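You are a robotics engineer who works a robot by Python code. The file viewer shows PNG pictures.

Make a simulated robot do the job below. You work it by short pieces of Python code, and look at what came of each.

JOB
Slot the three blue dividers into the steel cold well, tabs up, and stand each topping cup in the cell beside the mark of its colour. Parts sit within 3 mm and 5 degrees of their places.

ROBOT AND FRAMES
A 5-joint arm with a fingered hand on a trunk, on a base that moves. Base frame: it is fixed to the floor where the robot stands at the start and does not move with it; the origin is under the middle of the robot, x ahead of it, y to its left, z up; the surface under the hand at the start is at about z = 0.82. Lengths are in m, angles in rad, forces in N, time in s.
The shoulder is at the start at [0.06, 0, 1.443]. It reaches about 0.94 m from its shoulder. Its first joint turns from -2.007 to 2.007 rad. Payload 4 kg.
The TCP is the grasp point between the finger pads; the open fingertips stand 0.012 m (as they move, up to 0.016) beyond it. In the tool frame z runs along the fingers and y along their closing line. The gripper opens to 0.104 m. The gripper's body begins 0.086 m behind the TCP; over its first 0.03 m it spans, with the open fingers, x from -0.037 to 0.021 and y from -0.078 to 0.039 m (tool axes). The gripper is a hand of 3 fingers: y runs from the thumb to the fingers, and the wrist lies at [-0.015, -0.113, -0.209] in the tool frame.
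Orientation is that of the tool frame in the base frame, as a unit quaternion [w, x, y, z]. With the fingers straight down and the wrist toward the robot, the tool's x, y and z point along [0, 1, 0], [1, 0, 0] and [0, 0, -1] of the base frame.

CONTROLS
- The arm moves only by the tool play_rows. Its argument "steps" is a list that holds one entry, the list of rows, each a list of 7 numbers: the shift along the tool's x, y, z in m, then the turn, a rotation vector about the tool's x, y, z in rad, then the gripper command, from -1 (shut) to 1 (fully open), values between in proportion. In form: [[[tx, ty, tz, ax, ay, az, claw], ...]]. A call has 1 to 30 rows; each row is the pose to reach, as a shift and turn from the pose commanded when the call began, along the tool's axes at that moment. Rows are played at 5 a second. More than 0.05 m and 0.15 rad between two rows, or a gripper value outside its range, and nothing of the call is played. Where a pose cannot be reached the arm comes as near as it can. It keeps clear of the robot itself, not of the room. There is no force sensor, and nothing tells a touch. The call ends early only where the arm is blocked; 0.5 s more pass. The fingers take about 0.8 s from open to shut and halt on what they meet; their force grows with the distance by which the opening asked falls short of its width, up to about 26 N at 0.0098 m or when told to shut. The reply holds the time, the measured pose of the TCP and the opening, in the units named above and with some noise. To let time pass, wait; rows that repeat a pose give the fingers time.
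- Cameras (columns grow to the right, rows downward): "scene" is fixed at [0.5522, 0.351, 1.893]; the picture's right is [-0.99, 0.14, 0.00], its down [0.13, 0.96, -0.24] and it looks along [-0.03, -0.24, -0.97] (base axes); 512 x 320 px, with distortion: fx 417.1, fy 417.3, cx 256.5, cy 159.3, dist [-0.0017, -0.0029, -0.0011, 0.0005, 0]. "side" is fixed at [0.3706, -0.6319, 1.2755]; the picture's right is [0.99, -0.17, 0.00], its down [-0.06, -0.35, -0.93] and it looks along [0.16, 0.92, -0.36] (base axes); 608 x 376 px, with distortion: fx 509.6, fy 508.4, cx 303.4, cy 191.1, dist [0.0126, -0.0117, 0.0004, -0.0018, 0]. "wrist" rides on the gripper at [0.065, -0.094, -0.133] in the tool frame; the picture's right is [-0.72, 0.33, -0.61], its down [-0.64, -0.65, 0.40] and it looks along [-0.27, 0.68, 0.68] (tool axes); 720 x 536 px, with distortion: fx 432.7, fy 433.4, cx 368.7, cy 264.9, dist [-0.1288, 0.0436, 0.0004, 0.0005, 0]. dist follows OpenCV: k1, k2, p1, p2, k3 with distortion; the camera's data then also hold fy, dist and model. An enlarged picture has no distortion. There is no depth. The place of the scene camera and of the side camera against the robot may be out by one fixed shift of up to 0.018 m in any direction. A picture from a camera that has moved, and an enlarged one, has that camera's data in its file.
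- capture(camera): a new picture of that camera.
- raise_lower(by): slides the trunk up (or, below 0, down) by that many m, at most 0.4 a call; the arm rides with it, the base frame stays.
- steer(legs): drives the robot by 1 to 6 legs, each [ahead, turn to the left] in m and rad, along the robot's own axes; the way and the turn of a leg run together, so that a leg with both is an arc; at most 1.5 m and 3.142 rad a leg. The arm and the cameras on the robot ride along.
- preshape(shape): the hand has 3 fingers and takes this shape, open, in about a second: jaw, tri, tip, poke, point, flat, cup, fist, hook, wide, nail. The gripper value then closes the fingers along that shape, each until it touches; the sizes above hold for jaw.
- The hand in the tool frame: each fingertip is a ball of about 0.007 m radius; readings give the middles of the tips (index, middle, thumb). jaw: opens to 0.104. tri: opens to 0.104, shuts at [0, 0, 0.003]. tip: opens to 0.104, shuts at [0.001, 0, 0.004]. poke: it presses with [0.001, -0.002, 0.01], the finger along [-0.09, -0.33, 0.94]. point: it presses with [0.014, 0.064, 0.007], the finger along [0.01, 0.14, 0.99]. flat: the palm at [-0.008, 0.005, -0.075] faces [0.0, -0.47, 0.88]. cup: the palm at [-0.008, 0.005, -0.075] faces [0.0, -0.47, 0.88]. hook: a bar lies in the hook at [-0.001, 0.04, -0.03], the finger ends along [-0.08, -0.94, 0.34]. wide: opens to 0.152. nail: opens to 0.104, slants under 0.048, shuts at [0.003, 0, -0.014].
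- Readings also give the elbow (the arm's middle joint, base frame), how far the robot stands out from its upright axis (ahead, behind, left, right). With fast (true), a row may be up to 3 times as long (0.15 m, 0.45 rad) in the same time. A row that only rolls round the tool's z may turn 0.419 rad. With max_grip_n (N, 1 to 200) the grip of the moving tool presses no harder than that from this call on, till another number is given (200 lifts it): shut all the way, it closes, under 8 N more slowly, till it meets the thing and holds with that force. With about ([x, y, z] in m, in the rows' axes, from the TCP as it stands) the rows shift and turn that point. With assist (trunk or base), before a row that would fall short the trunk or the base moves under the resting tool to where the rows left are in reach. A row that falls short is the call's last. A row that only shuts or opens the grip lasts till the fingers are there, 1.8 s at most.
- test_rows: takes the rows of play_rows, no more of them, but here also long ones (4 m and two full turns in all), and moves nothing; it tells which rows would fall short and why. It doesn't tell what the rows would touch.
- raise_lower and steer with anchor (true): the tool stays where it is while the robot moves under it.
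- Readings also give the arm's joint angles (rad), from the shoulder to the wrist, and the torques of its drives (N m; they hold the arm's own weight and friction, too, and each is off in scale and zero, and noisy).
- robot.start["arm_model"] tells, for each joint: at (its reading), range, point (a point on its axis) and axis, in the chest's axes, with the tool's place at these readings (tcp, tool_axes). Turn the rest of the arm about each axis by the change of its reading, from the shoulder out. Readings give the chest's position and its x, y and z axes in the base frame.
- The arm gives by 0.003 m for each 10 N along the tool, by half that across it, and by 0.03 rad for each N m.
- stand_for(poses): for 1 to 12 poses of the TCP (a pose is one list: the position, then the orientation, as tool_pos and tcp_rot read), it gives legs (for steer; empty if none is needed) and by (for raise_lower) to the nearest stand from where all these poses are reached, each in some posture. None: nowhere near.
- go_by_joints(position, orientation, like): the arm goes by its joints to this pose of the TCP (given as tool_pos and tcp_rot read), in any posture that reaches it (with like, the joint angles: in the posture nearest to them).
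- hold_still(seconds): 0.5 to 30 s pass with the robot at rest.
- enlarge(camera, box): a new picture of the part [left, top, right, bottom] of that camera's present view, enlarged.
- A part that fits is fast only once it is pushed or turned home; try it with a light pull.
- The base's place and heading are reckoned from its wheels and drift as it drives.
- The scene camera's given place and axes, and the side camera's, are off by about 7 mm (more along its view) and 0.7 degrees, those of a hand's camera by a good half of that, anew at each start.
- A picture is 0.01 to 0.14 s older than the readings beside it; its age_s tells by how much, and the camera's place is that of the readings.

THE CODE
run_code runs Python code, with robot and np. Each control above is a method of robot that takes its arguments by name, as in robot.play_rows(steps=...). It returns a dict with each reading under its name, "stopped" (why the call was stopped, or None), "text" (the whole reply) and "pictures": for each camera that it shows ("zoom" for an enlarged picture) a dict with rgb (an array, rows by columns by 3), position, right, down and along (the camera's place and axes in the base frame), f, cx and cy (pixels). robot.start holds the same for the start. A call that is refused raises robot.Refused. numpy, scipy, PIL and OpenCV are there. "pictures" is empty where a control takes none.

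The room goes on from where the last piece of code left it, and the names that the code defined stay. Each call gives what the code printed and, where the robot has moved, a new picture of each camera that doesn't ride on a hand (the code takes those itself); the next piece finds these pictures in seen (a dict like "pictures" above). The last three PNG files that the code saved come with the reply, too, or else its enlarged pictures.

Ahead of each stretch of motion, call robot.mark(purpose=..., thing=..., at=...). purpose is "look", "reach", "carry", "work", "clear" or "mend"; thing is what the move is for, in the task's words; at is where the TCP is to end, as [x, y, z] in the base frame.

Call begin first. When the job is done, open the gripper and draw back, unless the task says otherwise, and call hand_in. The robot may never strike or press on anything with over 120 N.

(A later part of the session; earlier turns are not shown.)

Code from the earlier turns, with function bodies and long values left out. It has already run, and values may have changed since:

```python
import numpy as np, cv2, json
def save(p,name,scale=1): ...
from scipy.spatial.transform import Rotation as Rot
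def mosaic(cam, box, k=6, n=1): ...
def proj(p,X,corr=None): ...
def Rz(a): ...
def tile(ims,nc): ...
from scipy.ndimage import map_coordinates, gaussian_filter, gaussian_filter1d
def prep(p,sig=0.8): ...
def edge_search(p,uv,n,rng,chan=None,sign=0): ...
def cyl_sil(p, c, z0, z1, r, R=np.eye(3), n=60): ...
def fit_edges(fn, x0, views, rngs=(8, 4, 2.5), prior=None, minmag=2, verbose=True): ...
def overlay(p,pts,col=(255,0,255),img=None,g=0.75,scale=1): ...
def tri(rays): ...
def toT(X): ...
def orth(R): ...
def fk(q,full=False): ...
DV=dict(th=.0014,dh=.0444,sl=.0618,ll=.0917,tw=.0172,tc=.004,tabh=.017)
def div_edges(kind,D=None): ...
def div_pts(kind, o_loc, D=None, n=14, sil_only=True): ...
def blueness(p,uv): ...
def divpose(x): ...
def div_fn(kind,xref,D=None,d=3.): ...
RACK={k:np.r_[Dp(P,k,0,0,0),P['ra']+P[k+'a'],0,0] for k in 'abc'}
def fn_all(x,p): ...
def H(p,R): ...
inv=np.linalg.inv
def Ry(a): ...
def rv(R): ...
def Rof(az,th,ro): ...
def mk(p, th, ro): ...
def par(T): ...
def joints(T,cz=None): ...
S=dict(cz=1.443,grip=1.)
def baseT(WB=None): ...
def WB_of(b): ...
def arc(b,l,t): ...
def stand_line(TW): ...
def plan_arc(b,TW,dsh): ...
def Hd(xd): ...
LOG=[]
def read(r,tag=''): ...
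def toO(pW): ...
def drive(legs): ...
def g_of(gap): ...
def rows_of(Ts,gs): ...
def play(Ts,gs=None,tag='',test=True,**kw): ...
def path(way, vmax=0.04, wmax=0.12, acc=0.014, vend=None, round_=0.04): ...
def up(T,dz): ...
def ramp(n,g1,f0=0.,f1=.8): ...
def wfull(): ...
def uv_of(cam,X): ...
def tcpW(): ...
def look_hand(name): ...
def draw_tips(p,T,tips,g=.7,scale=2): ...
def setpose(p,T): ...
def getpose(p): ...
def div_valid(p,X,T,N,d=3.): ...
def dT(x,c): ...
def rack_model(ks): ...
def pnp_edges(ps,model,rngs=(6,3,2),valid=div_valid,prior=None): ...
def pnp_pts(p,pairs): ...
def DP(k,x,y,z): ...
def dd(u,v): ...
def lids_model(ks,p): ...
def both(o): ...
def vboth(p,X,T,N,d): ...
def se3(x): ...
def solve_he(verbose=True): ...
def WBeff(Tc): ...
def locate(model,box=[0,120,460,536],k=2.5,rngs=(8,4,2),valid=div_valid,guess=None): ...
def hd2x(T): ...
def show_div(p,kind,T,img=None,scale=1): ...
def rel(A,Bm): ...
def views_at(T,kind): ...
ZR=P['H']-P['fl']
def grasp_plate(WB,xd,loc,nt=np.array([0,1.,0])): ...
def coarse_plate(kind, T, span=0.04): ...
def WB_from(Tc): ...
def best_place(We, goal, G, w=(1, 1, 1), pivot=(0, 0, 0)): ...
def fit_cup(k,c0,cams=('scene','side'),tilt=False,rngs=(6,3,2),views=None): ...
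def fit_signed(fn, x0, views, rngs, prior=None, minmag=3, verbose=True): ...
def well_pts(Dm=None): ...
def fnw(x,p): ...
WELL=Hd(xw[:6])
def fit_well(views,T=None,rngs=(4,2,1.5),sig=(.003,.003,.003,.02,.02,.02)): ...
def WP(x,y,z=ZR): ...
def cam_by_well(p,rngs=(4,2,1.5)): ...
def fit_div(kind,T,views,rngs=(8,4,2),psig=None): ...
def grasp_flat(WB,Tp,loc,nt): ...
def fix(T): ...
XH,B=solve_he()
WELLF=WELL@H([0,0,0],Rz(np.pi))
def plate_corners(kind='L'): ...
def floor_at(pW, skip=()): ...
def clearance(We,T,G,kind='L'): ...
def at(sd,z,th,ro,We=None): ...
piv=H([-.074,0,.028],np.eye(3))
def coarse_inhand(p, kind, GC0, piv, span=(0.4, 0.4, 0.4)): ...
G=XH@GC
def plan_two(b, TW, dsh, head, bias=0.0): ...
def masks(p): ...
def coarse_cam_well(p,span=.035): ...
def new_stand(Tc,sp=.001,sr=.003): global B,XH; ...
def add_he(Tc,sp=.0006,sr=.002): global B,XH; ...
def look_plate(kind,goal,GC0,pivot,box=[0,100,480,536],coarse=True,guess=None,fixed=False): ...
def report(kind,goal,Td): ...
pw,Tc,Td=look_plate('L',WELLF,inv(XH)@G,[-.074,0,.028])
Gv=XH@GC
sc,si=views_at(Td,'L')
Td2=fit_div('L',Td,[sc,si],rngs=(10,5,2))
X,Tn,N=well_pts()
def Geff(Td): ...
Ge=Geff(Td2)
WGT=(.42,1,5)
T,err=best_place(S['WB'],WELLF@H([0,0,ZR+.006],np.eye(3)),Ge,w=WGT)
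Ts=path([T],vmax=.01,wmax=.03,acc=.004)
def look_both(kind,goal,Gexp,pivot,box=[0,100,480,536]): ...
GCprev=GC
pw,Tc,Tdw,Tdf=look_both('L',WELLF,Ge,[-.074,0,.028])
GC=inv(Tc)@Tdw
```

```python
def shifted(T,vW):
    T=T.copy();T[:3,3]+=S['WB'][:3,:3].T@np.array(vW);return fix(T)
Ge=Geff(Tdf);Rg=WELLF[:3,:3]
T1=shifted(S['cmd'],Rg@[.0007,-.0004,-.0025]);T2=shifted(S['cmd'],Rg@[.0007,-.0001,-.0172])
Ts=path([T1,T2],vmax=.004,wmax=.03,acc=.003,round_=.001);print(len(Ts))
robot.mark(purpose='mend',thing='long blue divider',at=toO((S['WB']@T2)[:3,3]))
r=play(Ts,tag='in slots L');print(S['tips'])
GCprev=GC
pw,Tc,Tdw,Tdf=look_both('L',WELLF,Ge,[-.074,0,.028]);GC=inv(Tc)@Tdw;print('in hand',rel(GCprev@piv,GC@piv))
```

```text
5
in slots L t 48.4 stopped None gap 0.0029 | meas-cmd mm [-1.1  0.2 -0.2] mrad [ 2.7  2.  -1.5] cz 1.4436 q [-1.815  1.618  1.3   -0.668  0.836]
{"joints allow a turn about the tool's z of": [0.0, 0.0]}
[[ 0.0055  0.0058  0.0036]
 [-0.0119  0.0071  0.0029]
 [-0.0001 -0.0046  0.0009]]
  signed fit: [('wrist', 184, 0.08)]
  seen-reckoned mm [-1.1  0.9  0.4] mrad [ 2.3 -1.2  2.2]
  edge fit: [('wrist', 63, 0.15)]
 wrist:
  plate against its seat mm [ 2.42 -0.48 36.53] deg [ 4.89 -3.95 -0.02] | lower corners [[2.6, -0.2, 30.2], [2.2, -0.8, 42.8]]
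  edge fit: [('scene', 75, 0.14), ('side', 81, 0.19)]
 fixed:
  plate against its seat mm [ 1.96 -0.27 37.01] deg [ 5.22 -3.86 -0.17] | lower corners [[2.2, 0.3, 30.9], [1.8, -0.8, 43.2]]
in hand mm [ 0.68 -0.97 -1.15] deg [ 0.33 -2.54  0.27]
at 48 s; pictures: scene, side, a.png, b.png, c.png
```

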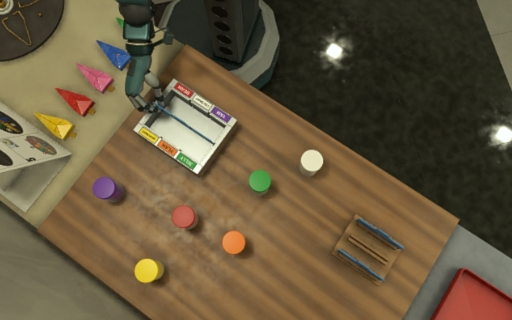

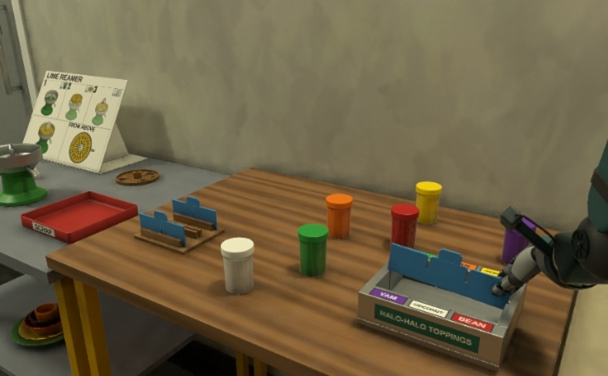

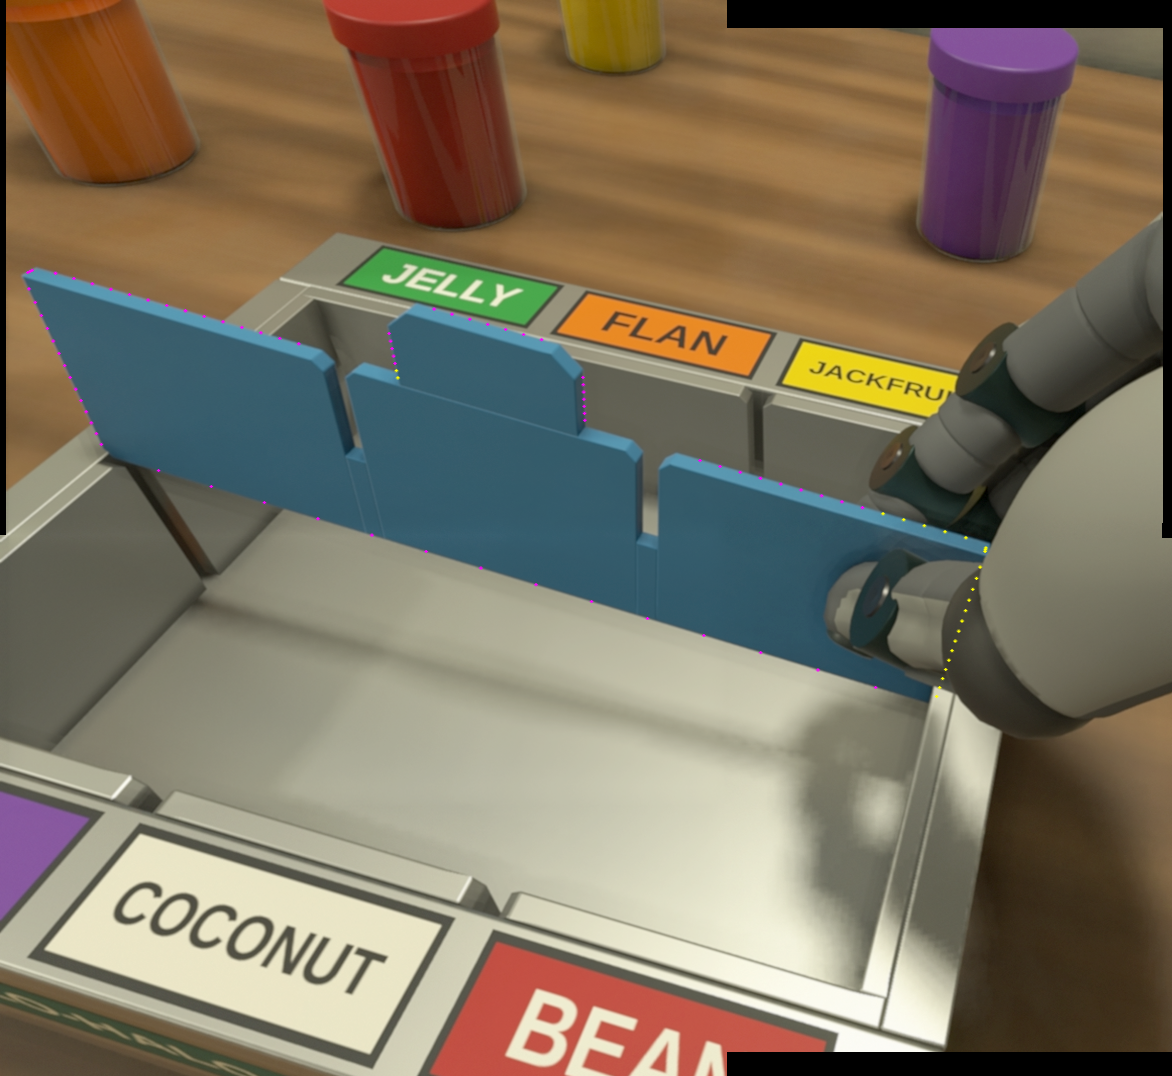

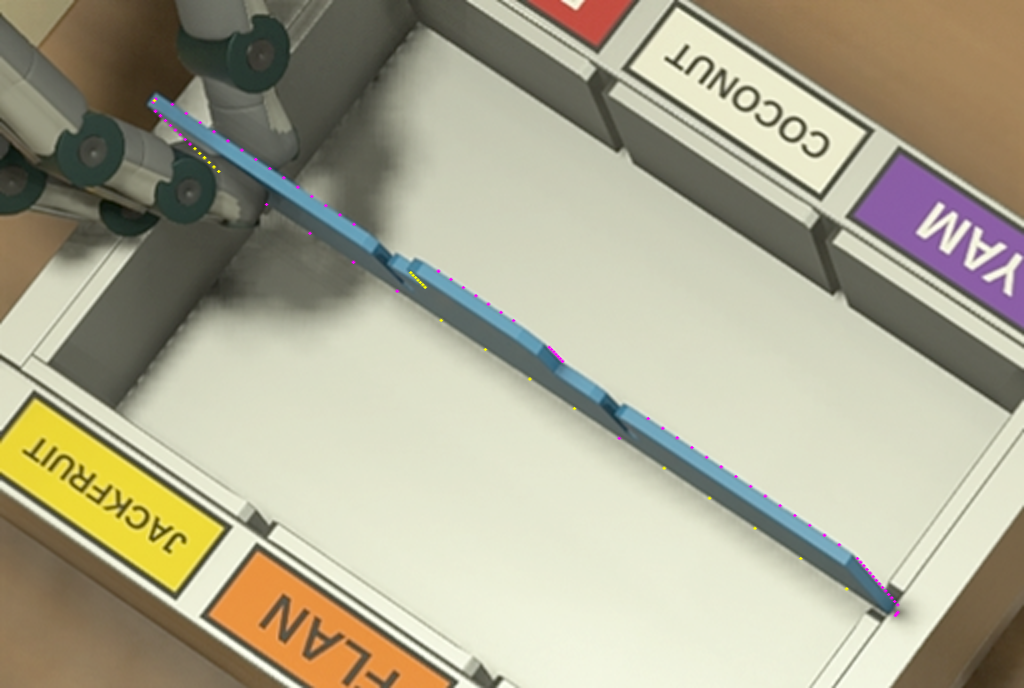

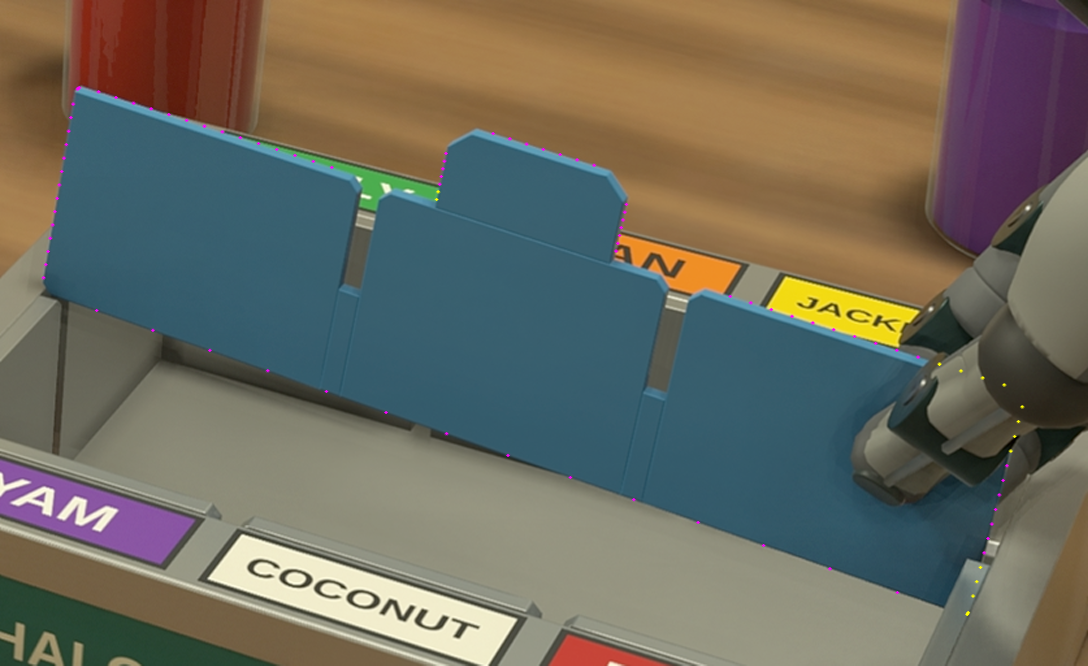

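```python
Ge=Geff(Tdf)
T1=shifted(S['cmd'],Rg@[-.0021,.0003,0])
robot.mark(purpose='mend',thing='long blue divider',at=toO((S['WB']@T1)[:3,3]))
r=play([T1],tag='shift L');print(S['tips'])
GCprev=GC
pw,Tc,Tdw,Tdf=look_both('L',WELLF,Ge,[-.074,0,.028]);GC=inv(Tc)@Tdw;print('in hand',rel(GCprev@piv,GC@piv))
```

```text
shift L t 49.1 stopped None gap 0.0029 | meas-cmd mm [-0.6  1.1  0.3] mrad [2.7 0.  0.9] cz 1.4436 q [-1.812  1.618  1.304 -0.672  0.834]
{"joints allow a turn about the tool's z of": [0.0, 0.0]}
[[ 0.0055  0.0058  0.0036]
 [-0.0119  0.0071  0.0029]
 [-0.0001 -0.0046  0.0009]]
  signed fit: [('wrist', 188, 0.1)]
  seen-reckoned mm [-1.9 -0.  -1.1] mrad [ 2.3 -0.6  1.5]
  edge fit: [('wrist', 77, 0.19)]
 wrist:
  plate against its seat mm [-1.08  0.73 34.79] deg [ 4.4  -1.76 -0.44] | lower corners [[-1.0, 1.5, 32.0], [-1.1, -0.1, 37.6]]
  edge fit: [('scene', 73, 0.19), ('side', 76, 0.16)]
 fixed:
  plate against its seat mm [-1.600e-01 -1.000e-02  3.371e+01] deg [ 5.04 -2.01 -0.22] | lower corners [[-0.1, 0.5, 30.5], [-0.2, -0.5, 36.9]]
in hand mm [-0.98  1.8   2.12] deg [-0.46  2.11 -0.43]
at 49 s; pictures: scene, side, a.png, b.png, c.png
```

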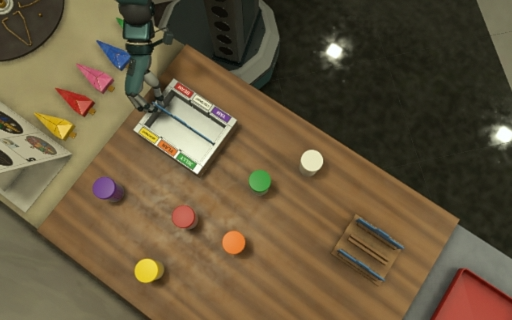

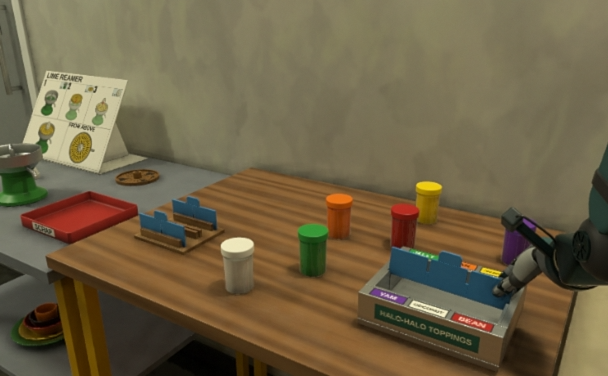

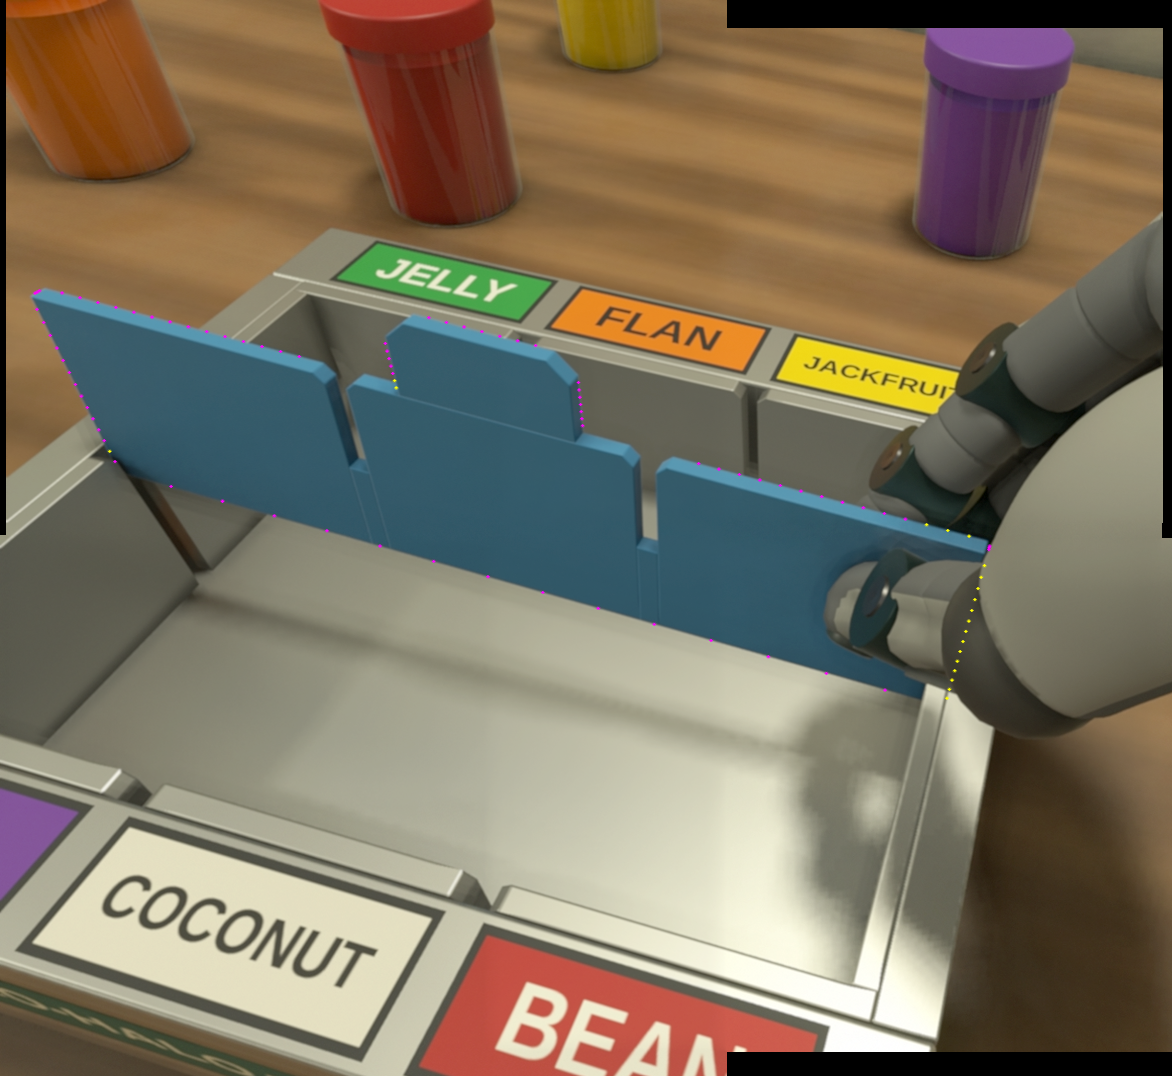

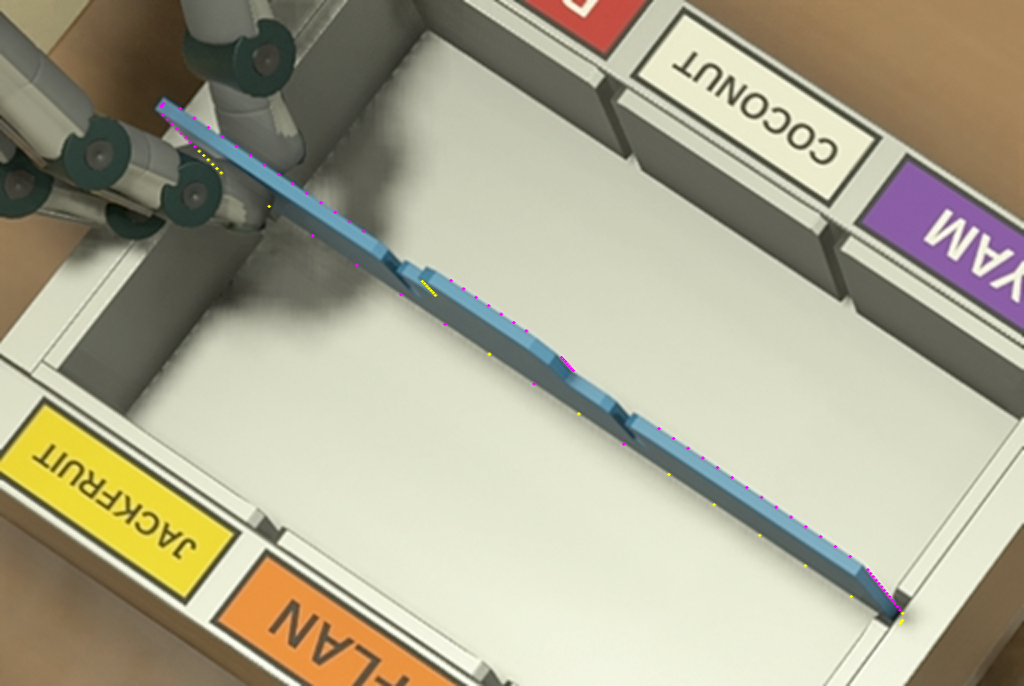

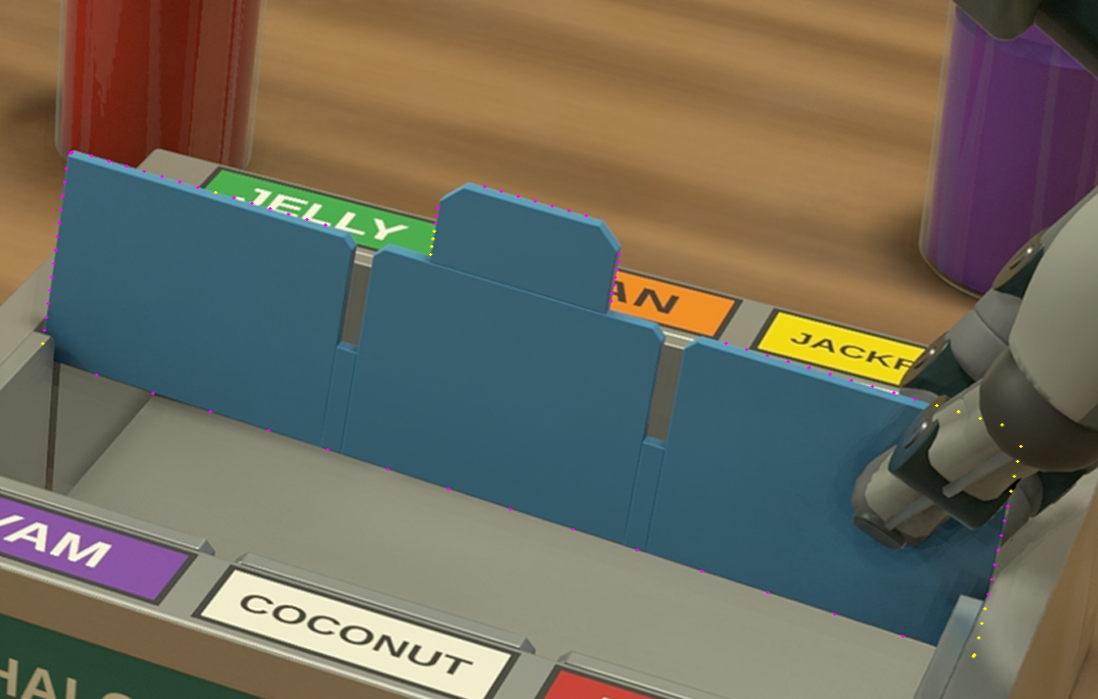

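```python
robot.mark(purpose='clear',thing='long blue divider',at=toO((S['WB']@S['cmd'])[:3,3]))
r=play([S['cmd']],g_of(.03),'release L')
def check_seat(kind,goal,T0=None,name=('a.png','b.png')):
    T0=goal if T0 is None else T0
    sc,si=mosaic('scene',[128,70,243,180]),mosaic('side',[350,225,534,374])
    Td=fit_div(kind,T0,[sc,si],rngs=(8,4,2));report(kind,goal,Td)
    save({'rgb':show_div(sc,kind,Td,scale=1.5)},name[0]);save({'rgb':show_div(si,kind,Td)},name[1]);return Td,sc,si
TdL,sc,si=check_seat('L',WELLF)
print('well moved',rel(WELL,fit_well([sc,si])))
```

```text
release L t 50.3 stopped None gap 0.0279 | meas-cmd mm [-0.   0.9  0.2] mrad [2.7 0.  0.9] cz 1.4436 q [-1.812  1.618  1.304 -0.672  0.834]
{"joints allow a turn about the tool's z of": [0.0, 0.0]}
  edge fit: [('scene', 65, 0.13), ('side', 48, 0.13)]
  plate against its seat mm [ 0.56  0.47 -0.78] deg [ 0.35  0.02 -0.05] | lower corners [[0.6, 0.6, -0.7], [0.6, 0.4, -0.8]]
  signed fit: [('scene', 277, 0.32), ('side', 242, 0.21)]
well moved mm [ 0.09  0.07 -0.02] deg [-0.01 -0.01 -0.  ]
at 50 s; pictures: scene, side, a.png, b.png
```

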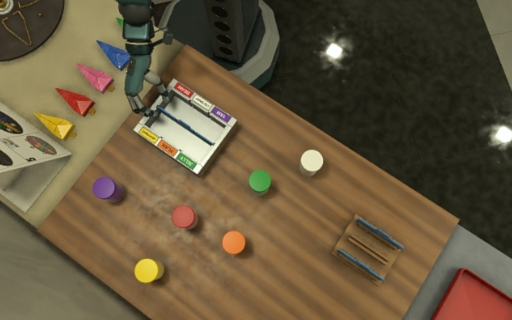

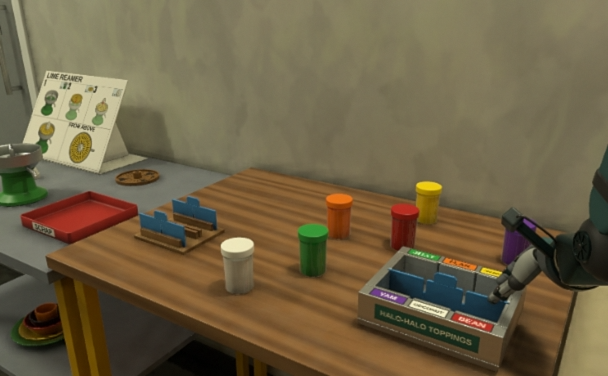

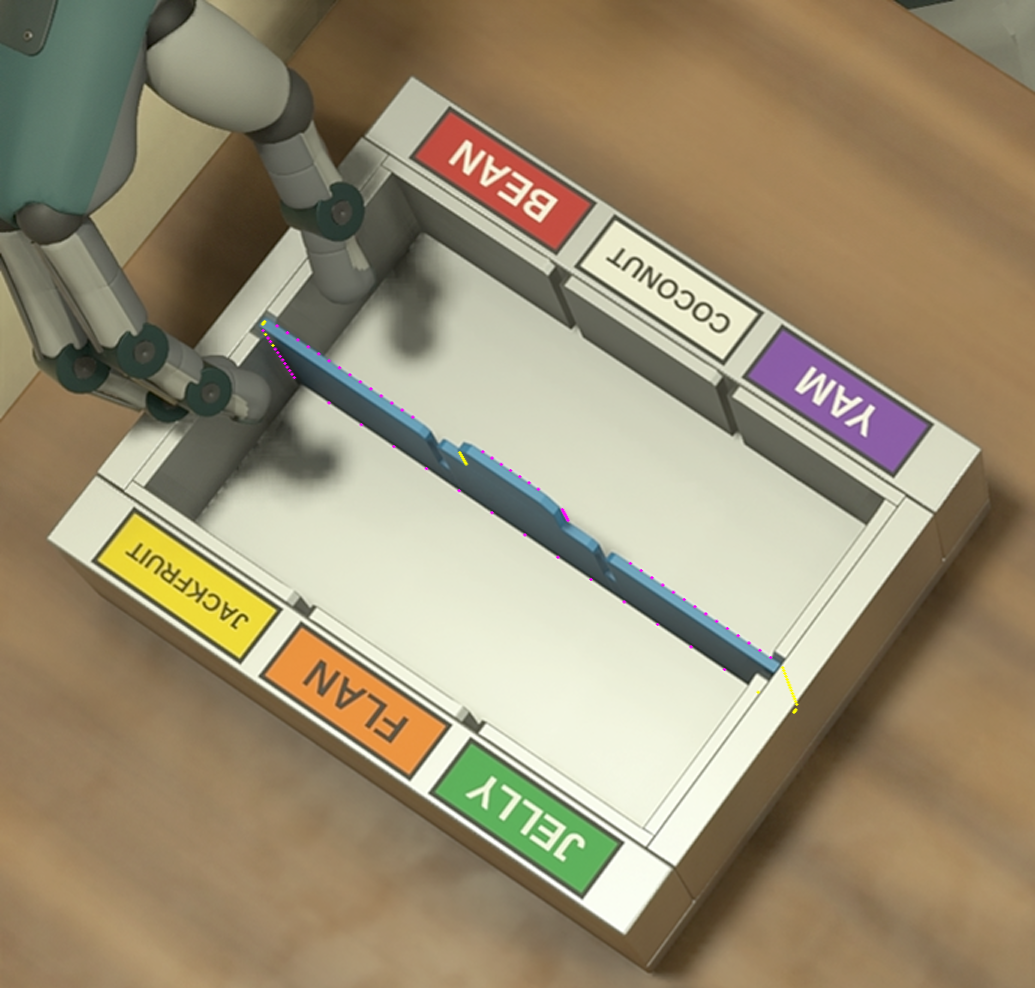

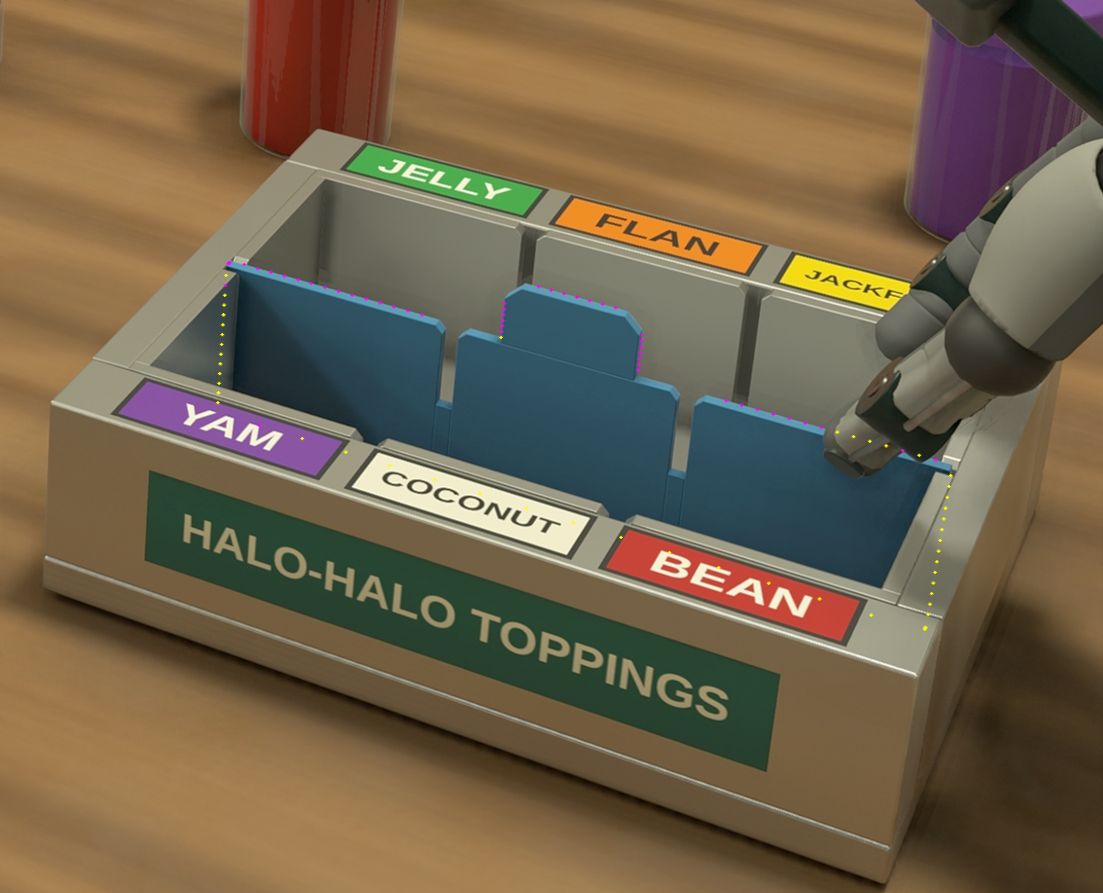

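```python
print('normal in tool, last carry',Gv[:3,1].round(3),(Gv[:3,1]@Gv[:3,3]).round(4))
WELL=WELL@H([0,0,-.0008],np.eye(3));ZR+=.0008;WELLF=WELL@H([0,0,0],Rz(np.pi))
NS=np.array([.03,1,.05]);NS/=np.linalg.norm(NS)
LOCS=[.019,.0005,.040]
def tool_for(xd,loc,phi,nt=NS):
    # tool pose in the world: tilted by phi in the plate's plane, nt along the plate's normal
    c,R=divpose(xd);ax=np.cross(nt,[0,1,0]);Q=Rot.from_rotvec(ax/np.linalg.norm(ax)*np.arcsin(np.linalg.norm(ax))).as_matrix()
    Rt=np.array([[-np.cos(phi),0,np.sin(phi)],[0,1,0],[-np.sin(phi),0,-np.cos(phi)]]).T
    return H(c+R@np.array(loc),R@Rt@Q)
def plan_two_b(b,TW,dsh,head):
    # one arc, then a turn on the spot
    w,a=stand_line(TW);goal=w+a*(dsh-w[1])/a[1];gb=goal-.06*np.array([np.cos(head),np.sin(head)])
    v=gb-b[:2];ch=np.linalg.norm(v);sg=1 if v[0]>0 else -1;dr=np.arctan2(sg*v[1],sg*v[0])
    t=2*(dr-b[2]);l=sg*ch/np.sinc(t/2/np.pi)
    return [[l,t],[0,head-b[2]-t]],np.r_[gb,head]
SLOT={-1:WELL@H([-.03,0,0],Rz(-np.pi/2)),1:WELL@H([.03,0,0],Rz(-np.pi/2))}
for ph in(45,50,55):
    TW=tool_for(RACK['a'],LOCS,np.radians(ph));w_,a_=stand_line(TW)
    legs,b4=plan_two_b(baseT(),TW,-.02,np.radians(27))
    Gs=inv(TW)@Hd(RACK['a']);leg,b5=plan_arc(b4,SLOT[-1]@inv(Gs),-.07)
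    print(ph,np.degrees(np.arctan2(a_[1],a_[0])).round(1),np.round(legs,3).tolist(),b4.round(3),joints(inv(WB_of(b4))@TW,1.293),'\n   place',leg.round(3),b5.round(3),joints(inv(WB_of(b5))@SLOT[-1]@inv(Gs),1.293))
```

```text
normal in tool, last carry [-0.01  -0.988 -0.156] -0.0009
45 129.4 [[-0.572, -0.704], [0.0, 0.885]] [ 0.333 -0.047  0.471] (array([-1.78665052,  1.27068805,  1.82185914, -0.93204411,  1.01764057]), np.float64(0.48469265202606626)) 
   place [-0.462 -0.969] [-0.111 -0.041 -0.498] (array([-1.18820748,  1.45640553,  1.15044891, -0.44548572,  1.0186637 ]), np.float64(0.6231061583437555))
50 131.8 [[-0.539, -0.712], [0.0, 0.893]] [ 0.366 -0.047  0.471] (array([-1.82820279,  1.31737666,  1.74268604, -0.95657965,  1.09568734]), np.float64(0.5041871518155207)) 
   place [-0.448 -0.97 ] [-0.064 -0.041 -0.499] (array([-1.2308536 ,  1.41694518,  1.33167492, -0.64430744,  1.09671528]), np.float64(0.5920777182766367))
55 133.8 [[-0.509, -0.72], [0.0, 0.901]] [ 0.396 -0.047  0.471] (array([-1.8633354 ,  1.36751328,  1.66029778, -0.98383592,  1.16855247]), np.float64(0.5236355653103459)) 
   place [-0.441 -0.971] [-0.028 -0.041 -0.499] (array([-1.26650321,  1.4132969 ,  1.43877738, -0.80730114,  1.16957937]), np.float64(0.5714404134585139))
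at 50 s; pictures: none, as the robot has not moved
```

```python
NS=np.array([.012,.993,.115]);NS/=np.linalg.norm(NS)
def tool_for(xd,loc,phi,nt=None):
    nt=NS if nt is None else nt
    c,R=divpose(xd);ax=np.cross(nt,[0,1,0]);Q=Rot.from_rotvec(ax/np.linalg.norm(ax)*np.arcsin(np.linalg.norm(ax))).as_matrix()
    Rt=np.array([[-np.cos(phi),0,np.sin(phi)],[0,1,0],[-np.sin(phi),0,-np.cos(phi)]]).T
    return H(c+R@np.array(loc),R@Rt@Q)
LOCS=[.019,.0012,.041]
TW=tool_for(RACK['a'],LOCS,np.radians(52));w_,a_=stand_line(TW)
legs,b4=plan_two_b(baseT(),TW,-.02,np.radians(27))
Gs=inv(TW)@Hd(RACK['a']);leg,b5=plan_arc(b4,SLOT[-1]@inv(Gs),-.07)
print(np.degrees(np.arctan2(a_[1],a_[0])).round(1),np.round(legs,3).tolist(),b4.round(3),joints(inv(WB_of(b4))@TW,1.293),'\n   place',leg.round(3),b5.round(3),joints(inv(WB_of(b5))@SLOT[-1]@inv(Gs),1.293))
A=inv(SLOT[-1])@SLOT[-1]@inv(Gs)
FING=np.array([[.006,.008,.0035],[-.011,.008,.0035],[0,-.008,.002],[.008,.02,-.012],[-.014,.02,-.012],[.012,.028,-.04],[-.018,.028,-.04],[-.02,.02,-.086],[0,-.022,-.012],[0,-.04,-.05]])
print((FING@A[:3,:3].T+A[:3,3]).round(3))
Tnext=up(inv(WB_of(b4))@TW,.105)
Ts=path([up(S['cmd'],.06),Tnext],vmax=.035,acc=.012,round_=.03);print(len(Ts),[(inv(WELL)@S['WB']@T)[:3,3].round(3).tolist() for T in Ts])
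robot.mark(purpose='clear',thing='long blue divider',at=toO((S['WB']@Tnext)[:3,3]))
r=play(Ts,tag='clear L')
robot.mark(purpose='reach',thing='first short blue divider',at=toO(TW[:3,3]))
r=read(robot.raise_lower(by=-.15,anchor=True),'trunk')
```

```text
129.2 [[-0.574, -0.704], [0.0, 0.885]] [ 0.331 -0.047  0.471] (array([-1.78294121,  1.33832565,  1.81192445, -1.1103137 ,  1.08375335]), np.float64(0.48718106445889486)) 
   place [-0.464 -0.969] [-0.115 -0.041 -0.498] (array([-1.18423871,  1.5041606 ,  1.1465693 , -0.60992466,  1.08470297]), np.float64(0.6237153839990763))
[[ 0.013  0.01   0.044]
 [ 0.024  0.009  0.031]
 [ 0.017 -0.007  0.039]
 [ 0.025  0.02   0.056]
 [ 0.039  0.02   0.039]
 [ 0.046  0.025  0.077]
 [ 0.064  0.024  0.053]
 [ 0.101  0.011  0.079]
 [ 0.026 -0.022  0.047]
 [ 0.054 -0.044  0.069]]
7 [[0.08, 0.0, 0.074], [0.08, 0.0, 0.096], [0.086, -0.005, 0.125], [0.097, -0.014, 0.133], [0.105, -0.021, 0.138], [0.111, -0.026, 0.142], [0.114, -0.029, 0.144]]
clear L t 52.2 stopped None gap 0.0285 | meas-cmd mm [ 0.2 -0.8 -1.7] mrad [ 5.6 -2.1  2.1] cz 1.4436 q [-1.784  1.478  1.679 -1.124  1.082]
{"joints allow a turn about the tool's z of": [0.0, 0.0]}
trunk t 54.1 stopped None gap 0.0285 | meas-cmd mm [-0.2  0.1 -0.1] mrad [ 6.5 -2.1 -0.2] cz 1.4422 q [-1.784  1.468  1.689 -1.124  1.082]
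{'out of reach, approached as far as the arm can': 'row 1'}
at 54 s; pictures: scene, side
```

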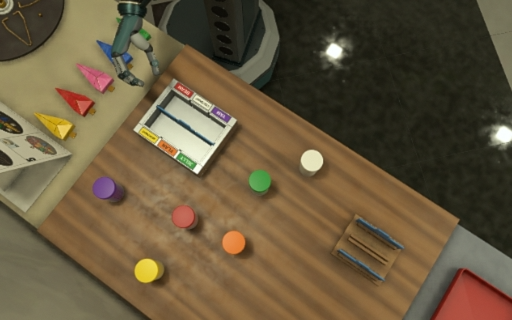

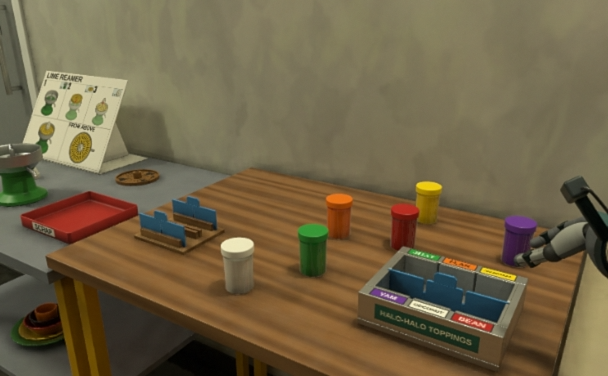

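```python
print(r['text'])
def cmd_probe():
    # where the controller holds its present aim, from test_rows' fingertip report (nothing moves)
    X=[];Y=[];rs=np.random.RandomState(0)
    for i in range(8):
        v=rs.randn(3);v*=1.5/np.linalg.norm(v)
        t=robot.test_rows(steps=[[[*map(float,v),0,0,0,float(S['grip'])]]])
        k=[k for k in t if k.startswith('fingertips')][0]
        X.append(S['tips'].mean(0)+v);Y.append(np.mean(t[k],0))
    X,Y=np.array(X),np.array(Y);u,s,vt=np.linalg.svd((Y-Y.mean(0)).T@(X-X.mean(0)));R=u@vt
    T=H(Y.mean(0)-R@X.mean(0),R);return inv(S['OB'])@T,np.abs(X@R.T+T[:3,3]-Y).max()
Tp,e=cmd_probe();print('aim against my record',((Tp[:3,3]-S['cmd'][:3,3])*1e3).round(1),(rv(Tp[:3,:3]@S['cmd'][:3,:3].T)*1e3).round(1),e)
print('aim against reach',(rv(Tp[:3,:3]@fix(Tp)[:3,:3].T)*1e3).round(1),'meas against reach',(rv(S['meas'][:3,:3]@fix(S['meas'])[:3,:3].T)*1e3).round(1))
for l in LOG: print(l['tag'],(rv(l['meas'][:3,:3]@fix(l['meas'])[:3,:3].T)*1e3).round(1),end='; ')
```

```text
t: 54.1
tool_pos: [0.786, -0.1022, 0.9756]
tcp_rot: [-0.368, 0.43, 0.788, 0.244]
finger_gap: 0.0285
shape: jaw
fingertips: [[0.0055, 0.0215, 0.0038], [-0.0109, 0.0212, 0.004], [0.001, -0.0215, 0.0029]]
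joint angles: [-1.784, 1.468, 0.0, 1.689, 0.0, -1.124, 1.082]
joint torques: [-1.21, -17.51, 0.6, -3.77, 0.04, -1.15, -0.09]
elbow: [0.7639, -0.3453, 1.4376]
out of reach, approached as far as the arm can: row 1
trunk travel left (down, up): [-0.954, 0.036]
robot x, y, heading: [0.6265, -0.6515, -0.461]
stands out: [0.286, 0.286, 0.598, 0.326]
chest position: [0.6277, -0.6497, 1.4422]
chest axes: [[0.8965, -0.4429, 0.0], [0.4429, 0.8965, -0.0003], [0.0001, 0.0003, 1.0]]
aim against my record [-0.6 -0.1 -0.2] [ 7.1 -0.8  1.4] 0.0003168194937163138
aim against reach [-0.1 -0.  -0.8] meas against reach [-0.1 -0.  -2.2]
steer [-0.  -0.  -5.5]; hover L [ 0.  -0.1 -2.8]; at tab L [ 0.  -0.1 -2.6]; grip L [ 0.  -0.1 -1.2]; lift L [ 0.  -0.1  1. ]; steer [ 0.  -0.1  5.1]; over well L [-0.  -0.1 -0.4]; before end L [ 0.   0.  -2.6]; at end L [0.  0.  0.8]; grip end L [0.  0.  0.4]; lift end L [0.  0.  0.4]; hang L [0.1 0.  1.1]; steer [ 0.1  0.  -2.6]; over well L [-0.  -0.   0.3]; at rim L [-0.  -0.  -1.1]; in slots L [-0.  -0.  -2.1]; shift L [-0.  -0.  -0.2]; release L [-0.  -0.   0.7]; clear L [-0.1 -0.   0.5]; trunk [-0.1 -0.  -2.2];
at 54 s; pictures: scene, side
```

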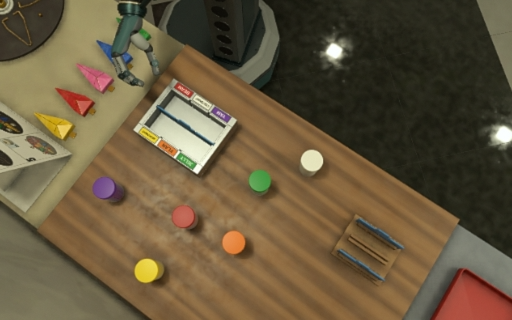

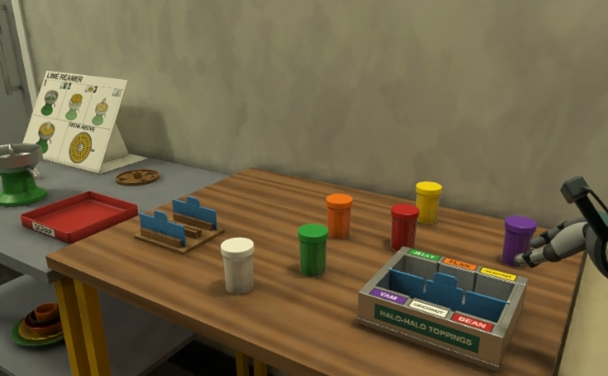

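```python
def sync(verbose=True):
    Tp,e=cmd_probe()
    if verbose: print('  aim against my record',((Tp[:3,3]-S['cmd'][:3,3])*1e3).round(1),(rv(Tp[:3,:3]@S['cmd'][:3,:3].T)*1e3).round(1))
    S['cmd']=Tp
sync()
legs,b4=plan_two_b(baseT(),TW,-.02,np.radians(27))
robot.mark(purpose='reach',thing='first short blue divider',at=toO(TW[:3,3]))
WBprev=S['WB'].copy()
r=drive(legs);print('planned',b4);sync()
S['WB']=WBprev@inv(WB_of(baseT(WBprev)))@WB_of(b4)
pw=mosaic('wrist',[0,100,520,536],k=2.5);setpose(pw,S['WB']@S['meas']@XH)
X,Tn,N=rack_model('ac')(pw['position']);save({'rgb':overlay(pw,X)},'a.png')
```

```text
aim against my record [-0.6 -0.1 -0.2] [ 7.1 -0.8  1.4]
steer t 59.9 stopped None gap 0.0285 | meas-cmd mm [ 0.5  0.3 -0.5] mrad [ 0.7 -1.7  1.8] cz 1.4407 q [-1.784  1.47   1.689 -1.126  1.082]
base (table frame) [ 0.3294 -0.0392  0.4274] 24.49 stands out [0.286, 0.286, 0.598, 0.326]
planned [ 0.33141541 -0.04723943  0.4712389 ]
  aim against my record [ 0.5 -0.2 -0.2] [-0.2  0.1  0.1]
at 60 s; pictures: scene, side, a.png
```

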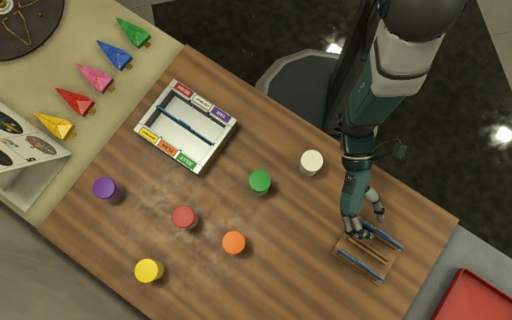

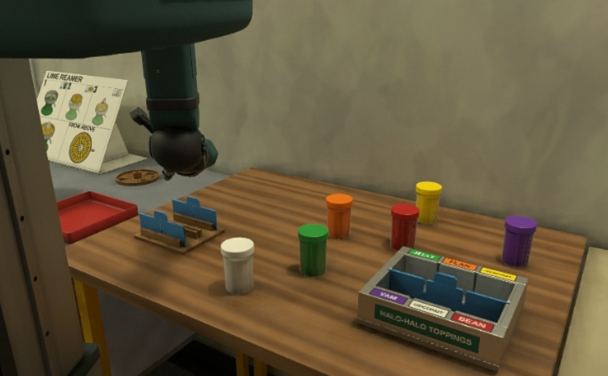

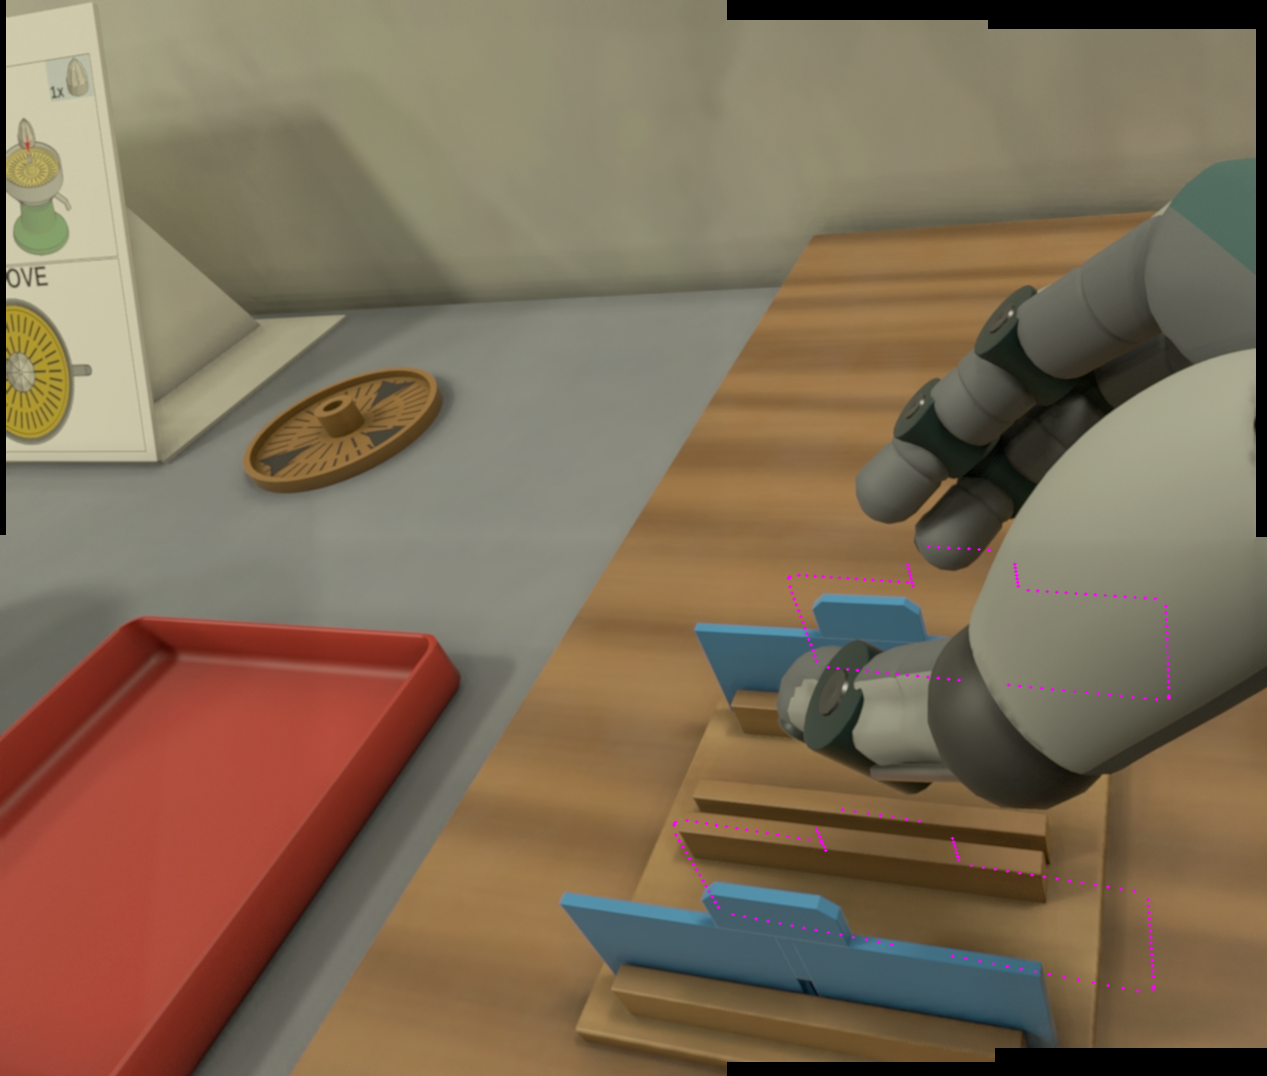

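```python
def coarse_cam_rack(p,ks,span=.05):
    from scipy.optimize import minimize
    L=DV['sl'];T=getpose(p)
    ins=np.array([[x,0,z] for x in np.linspace(-L+.003,L-.003,15) for z in(.028,.042)]+[[x,0,z] for x in(-.013,0,.013) for z in(.05,.058)]*2)
    out=np.array([[s*(L+.006),0,z] for s in(-1,1) for z in(.02,.03,.043)]*2+[[x,0,.054] for x in np.linspace(-L,L,15) if abs(x)>.023]+[[x,0,.071] for x in(-.01,0,.01)])
    I=np.concatenate([ins@Hd(RACK[k])[:3,:3].T+RACK[k][:3] for k in ks]);O=np.concatenate([out@Hd(RACK[k])[:3,:3].T+RACK[k][:3] for k in ks])
    g=gaussian_filter(prep(p),(3,3,0));b=((g[...,2]-g[...,0])/(g.mean(2)+8)).clip(0,.3)
    def pose(v): return dT(np.r_[v[0],v[1],0,0,0,v[2]],T[:3,3])@T
    def score(v):
        q=setpose(dict(p),pose(v));s=0
        for X,w in((I,1),(O,-.8)):
            uv=proj(q,X);s+=w*map_coordinates(b,[uv[:,1],uv[:,0]],order=1).mean()
        return -s
    c=[(x,y,a) for x in np.arange(-span,span+1e-6,.004) for y in np.arange(-span,span+1e-6,.004) for a in(-.03,0,.03)];c.sort(key=score)
    best=min((minimize(score,v,method='Nelder-Mead',options=dict(initial_simplex=np.array(v)+np.r_[np.zeros((1,3)),np.diag([.002,.002,.015])],xatol=1e-4,fatol=1e-4)) for v in c[:5]),key=lambda s:s.fun)
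    print('  coarse cam',best.x.round(4),round(best.fun,3));setpose(p,pose(best.x));return pose(best.x)
def cam_by_rack(p,ks,rngs=(12,6,3,2)):
    Tc=pnp_edges([p],rack_model(ks),rngs=rngs,prior=lambda x:x/np.array([.01,.01,.002,.004,.004,.03]))
    A=S['WB']@S['meas'];C=Tc@inv(XH)
    print('  seen-reckoned mm',(toT(C[:3,3]-A[:3,3])*1e3).round(1),'mrad',(toT(rv(C[:3,:3]@A[:3,:3].T))*1e3).round(1));return Tc
coarse_cam_rack(pw,'ac');Tc=cam_by_rack(pw,'ac')
X,Tn,N=rack_model('ac')(pw['position']);save({'rgb':overlay(pw,X[div_valid(pw,X,Tn,N)])},'a.png')
new_stand(Tc,.001,.004)
We=WBeff(Tc)
Tg,phi=grasp_plate(We,RACK['a'],LOCS,NS);print(phi,joints(Tg),joints(Tg,1.38))
print('hand now, in the plate frame',(inv(Hd(RACK['a']))@We@S['cmd'])[:3,3].round(4))
Gs=inv(We@Tg)@Hd(RACK['a'])
for sl in(-1,1):
    leg,b5=plan_arc(baseT(),SLOT[sl]@inv(Gs),-.07);print(sl,leg.round(3),b5.round(3),joints(inv(WB_of(b5))@SLOT[sl]@inv(Gs),1.38))
```

```text
coarse cam [ 0.0259 -0.0018 -0.0357] -0.243
  edge fit: [('wrist', 111, 0.1)]
  seen-reckoned mm [22.6 19.6  0.7] mrad [ -0.9   0.3 -35.9]
stand [ 0.3375 -0.0396  0.4354]
54.033224662681995 (array([-1.83294183,  1.80411946,  1.30108696, -1.08687993,  1.11580014]), np.float64(0.5976627647907216)) (array([-1.83294183,  1.61471444,  1.53527252, -1.13166048,  1.11580014]), np.float64(0.5514437207243674))
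hand now, in the plate frame [0.0416 0.0193 0.147 ]
-1 [-0.452 -0.84 ] [-0.101 -0.046 -0.405] (array([-1.10502756,  1.78901445,  0.85130881, -0.62267352,  1.11570658]), np.float64(0.6630439752562626))
1 [-0.39  -0.833] [-0.041 -0.047 -0.398] (array([-1.09818038,  1.78909423,  0.85145899, -0.62290349,  1.11570658]), np.float64(0.6630275753859273))
at 60 s; pictures: a.png
```

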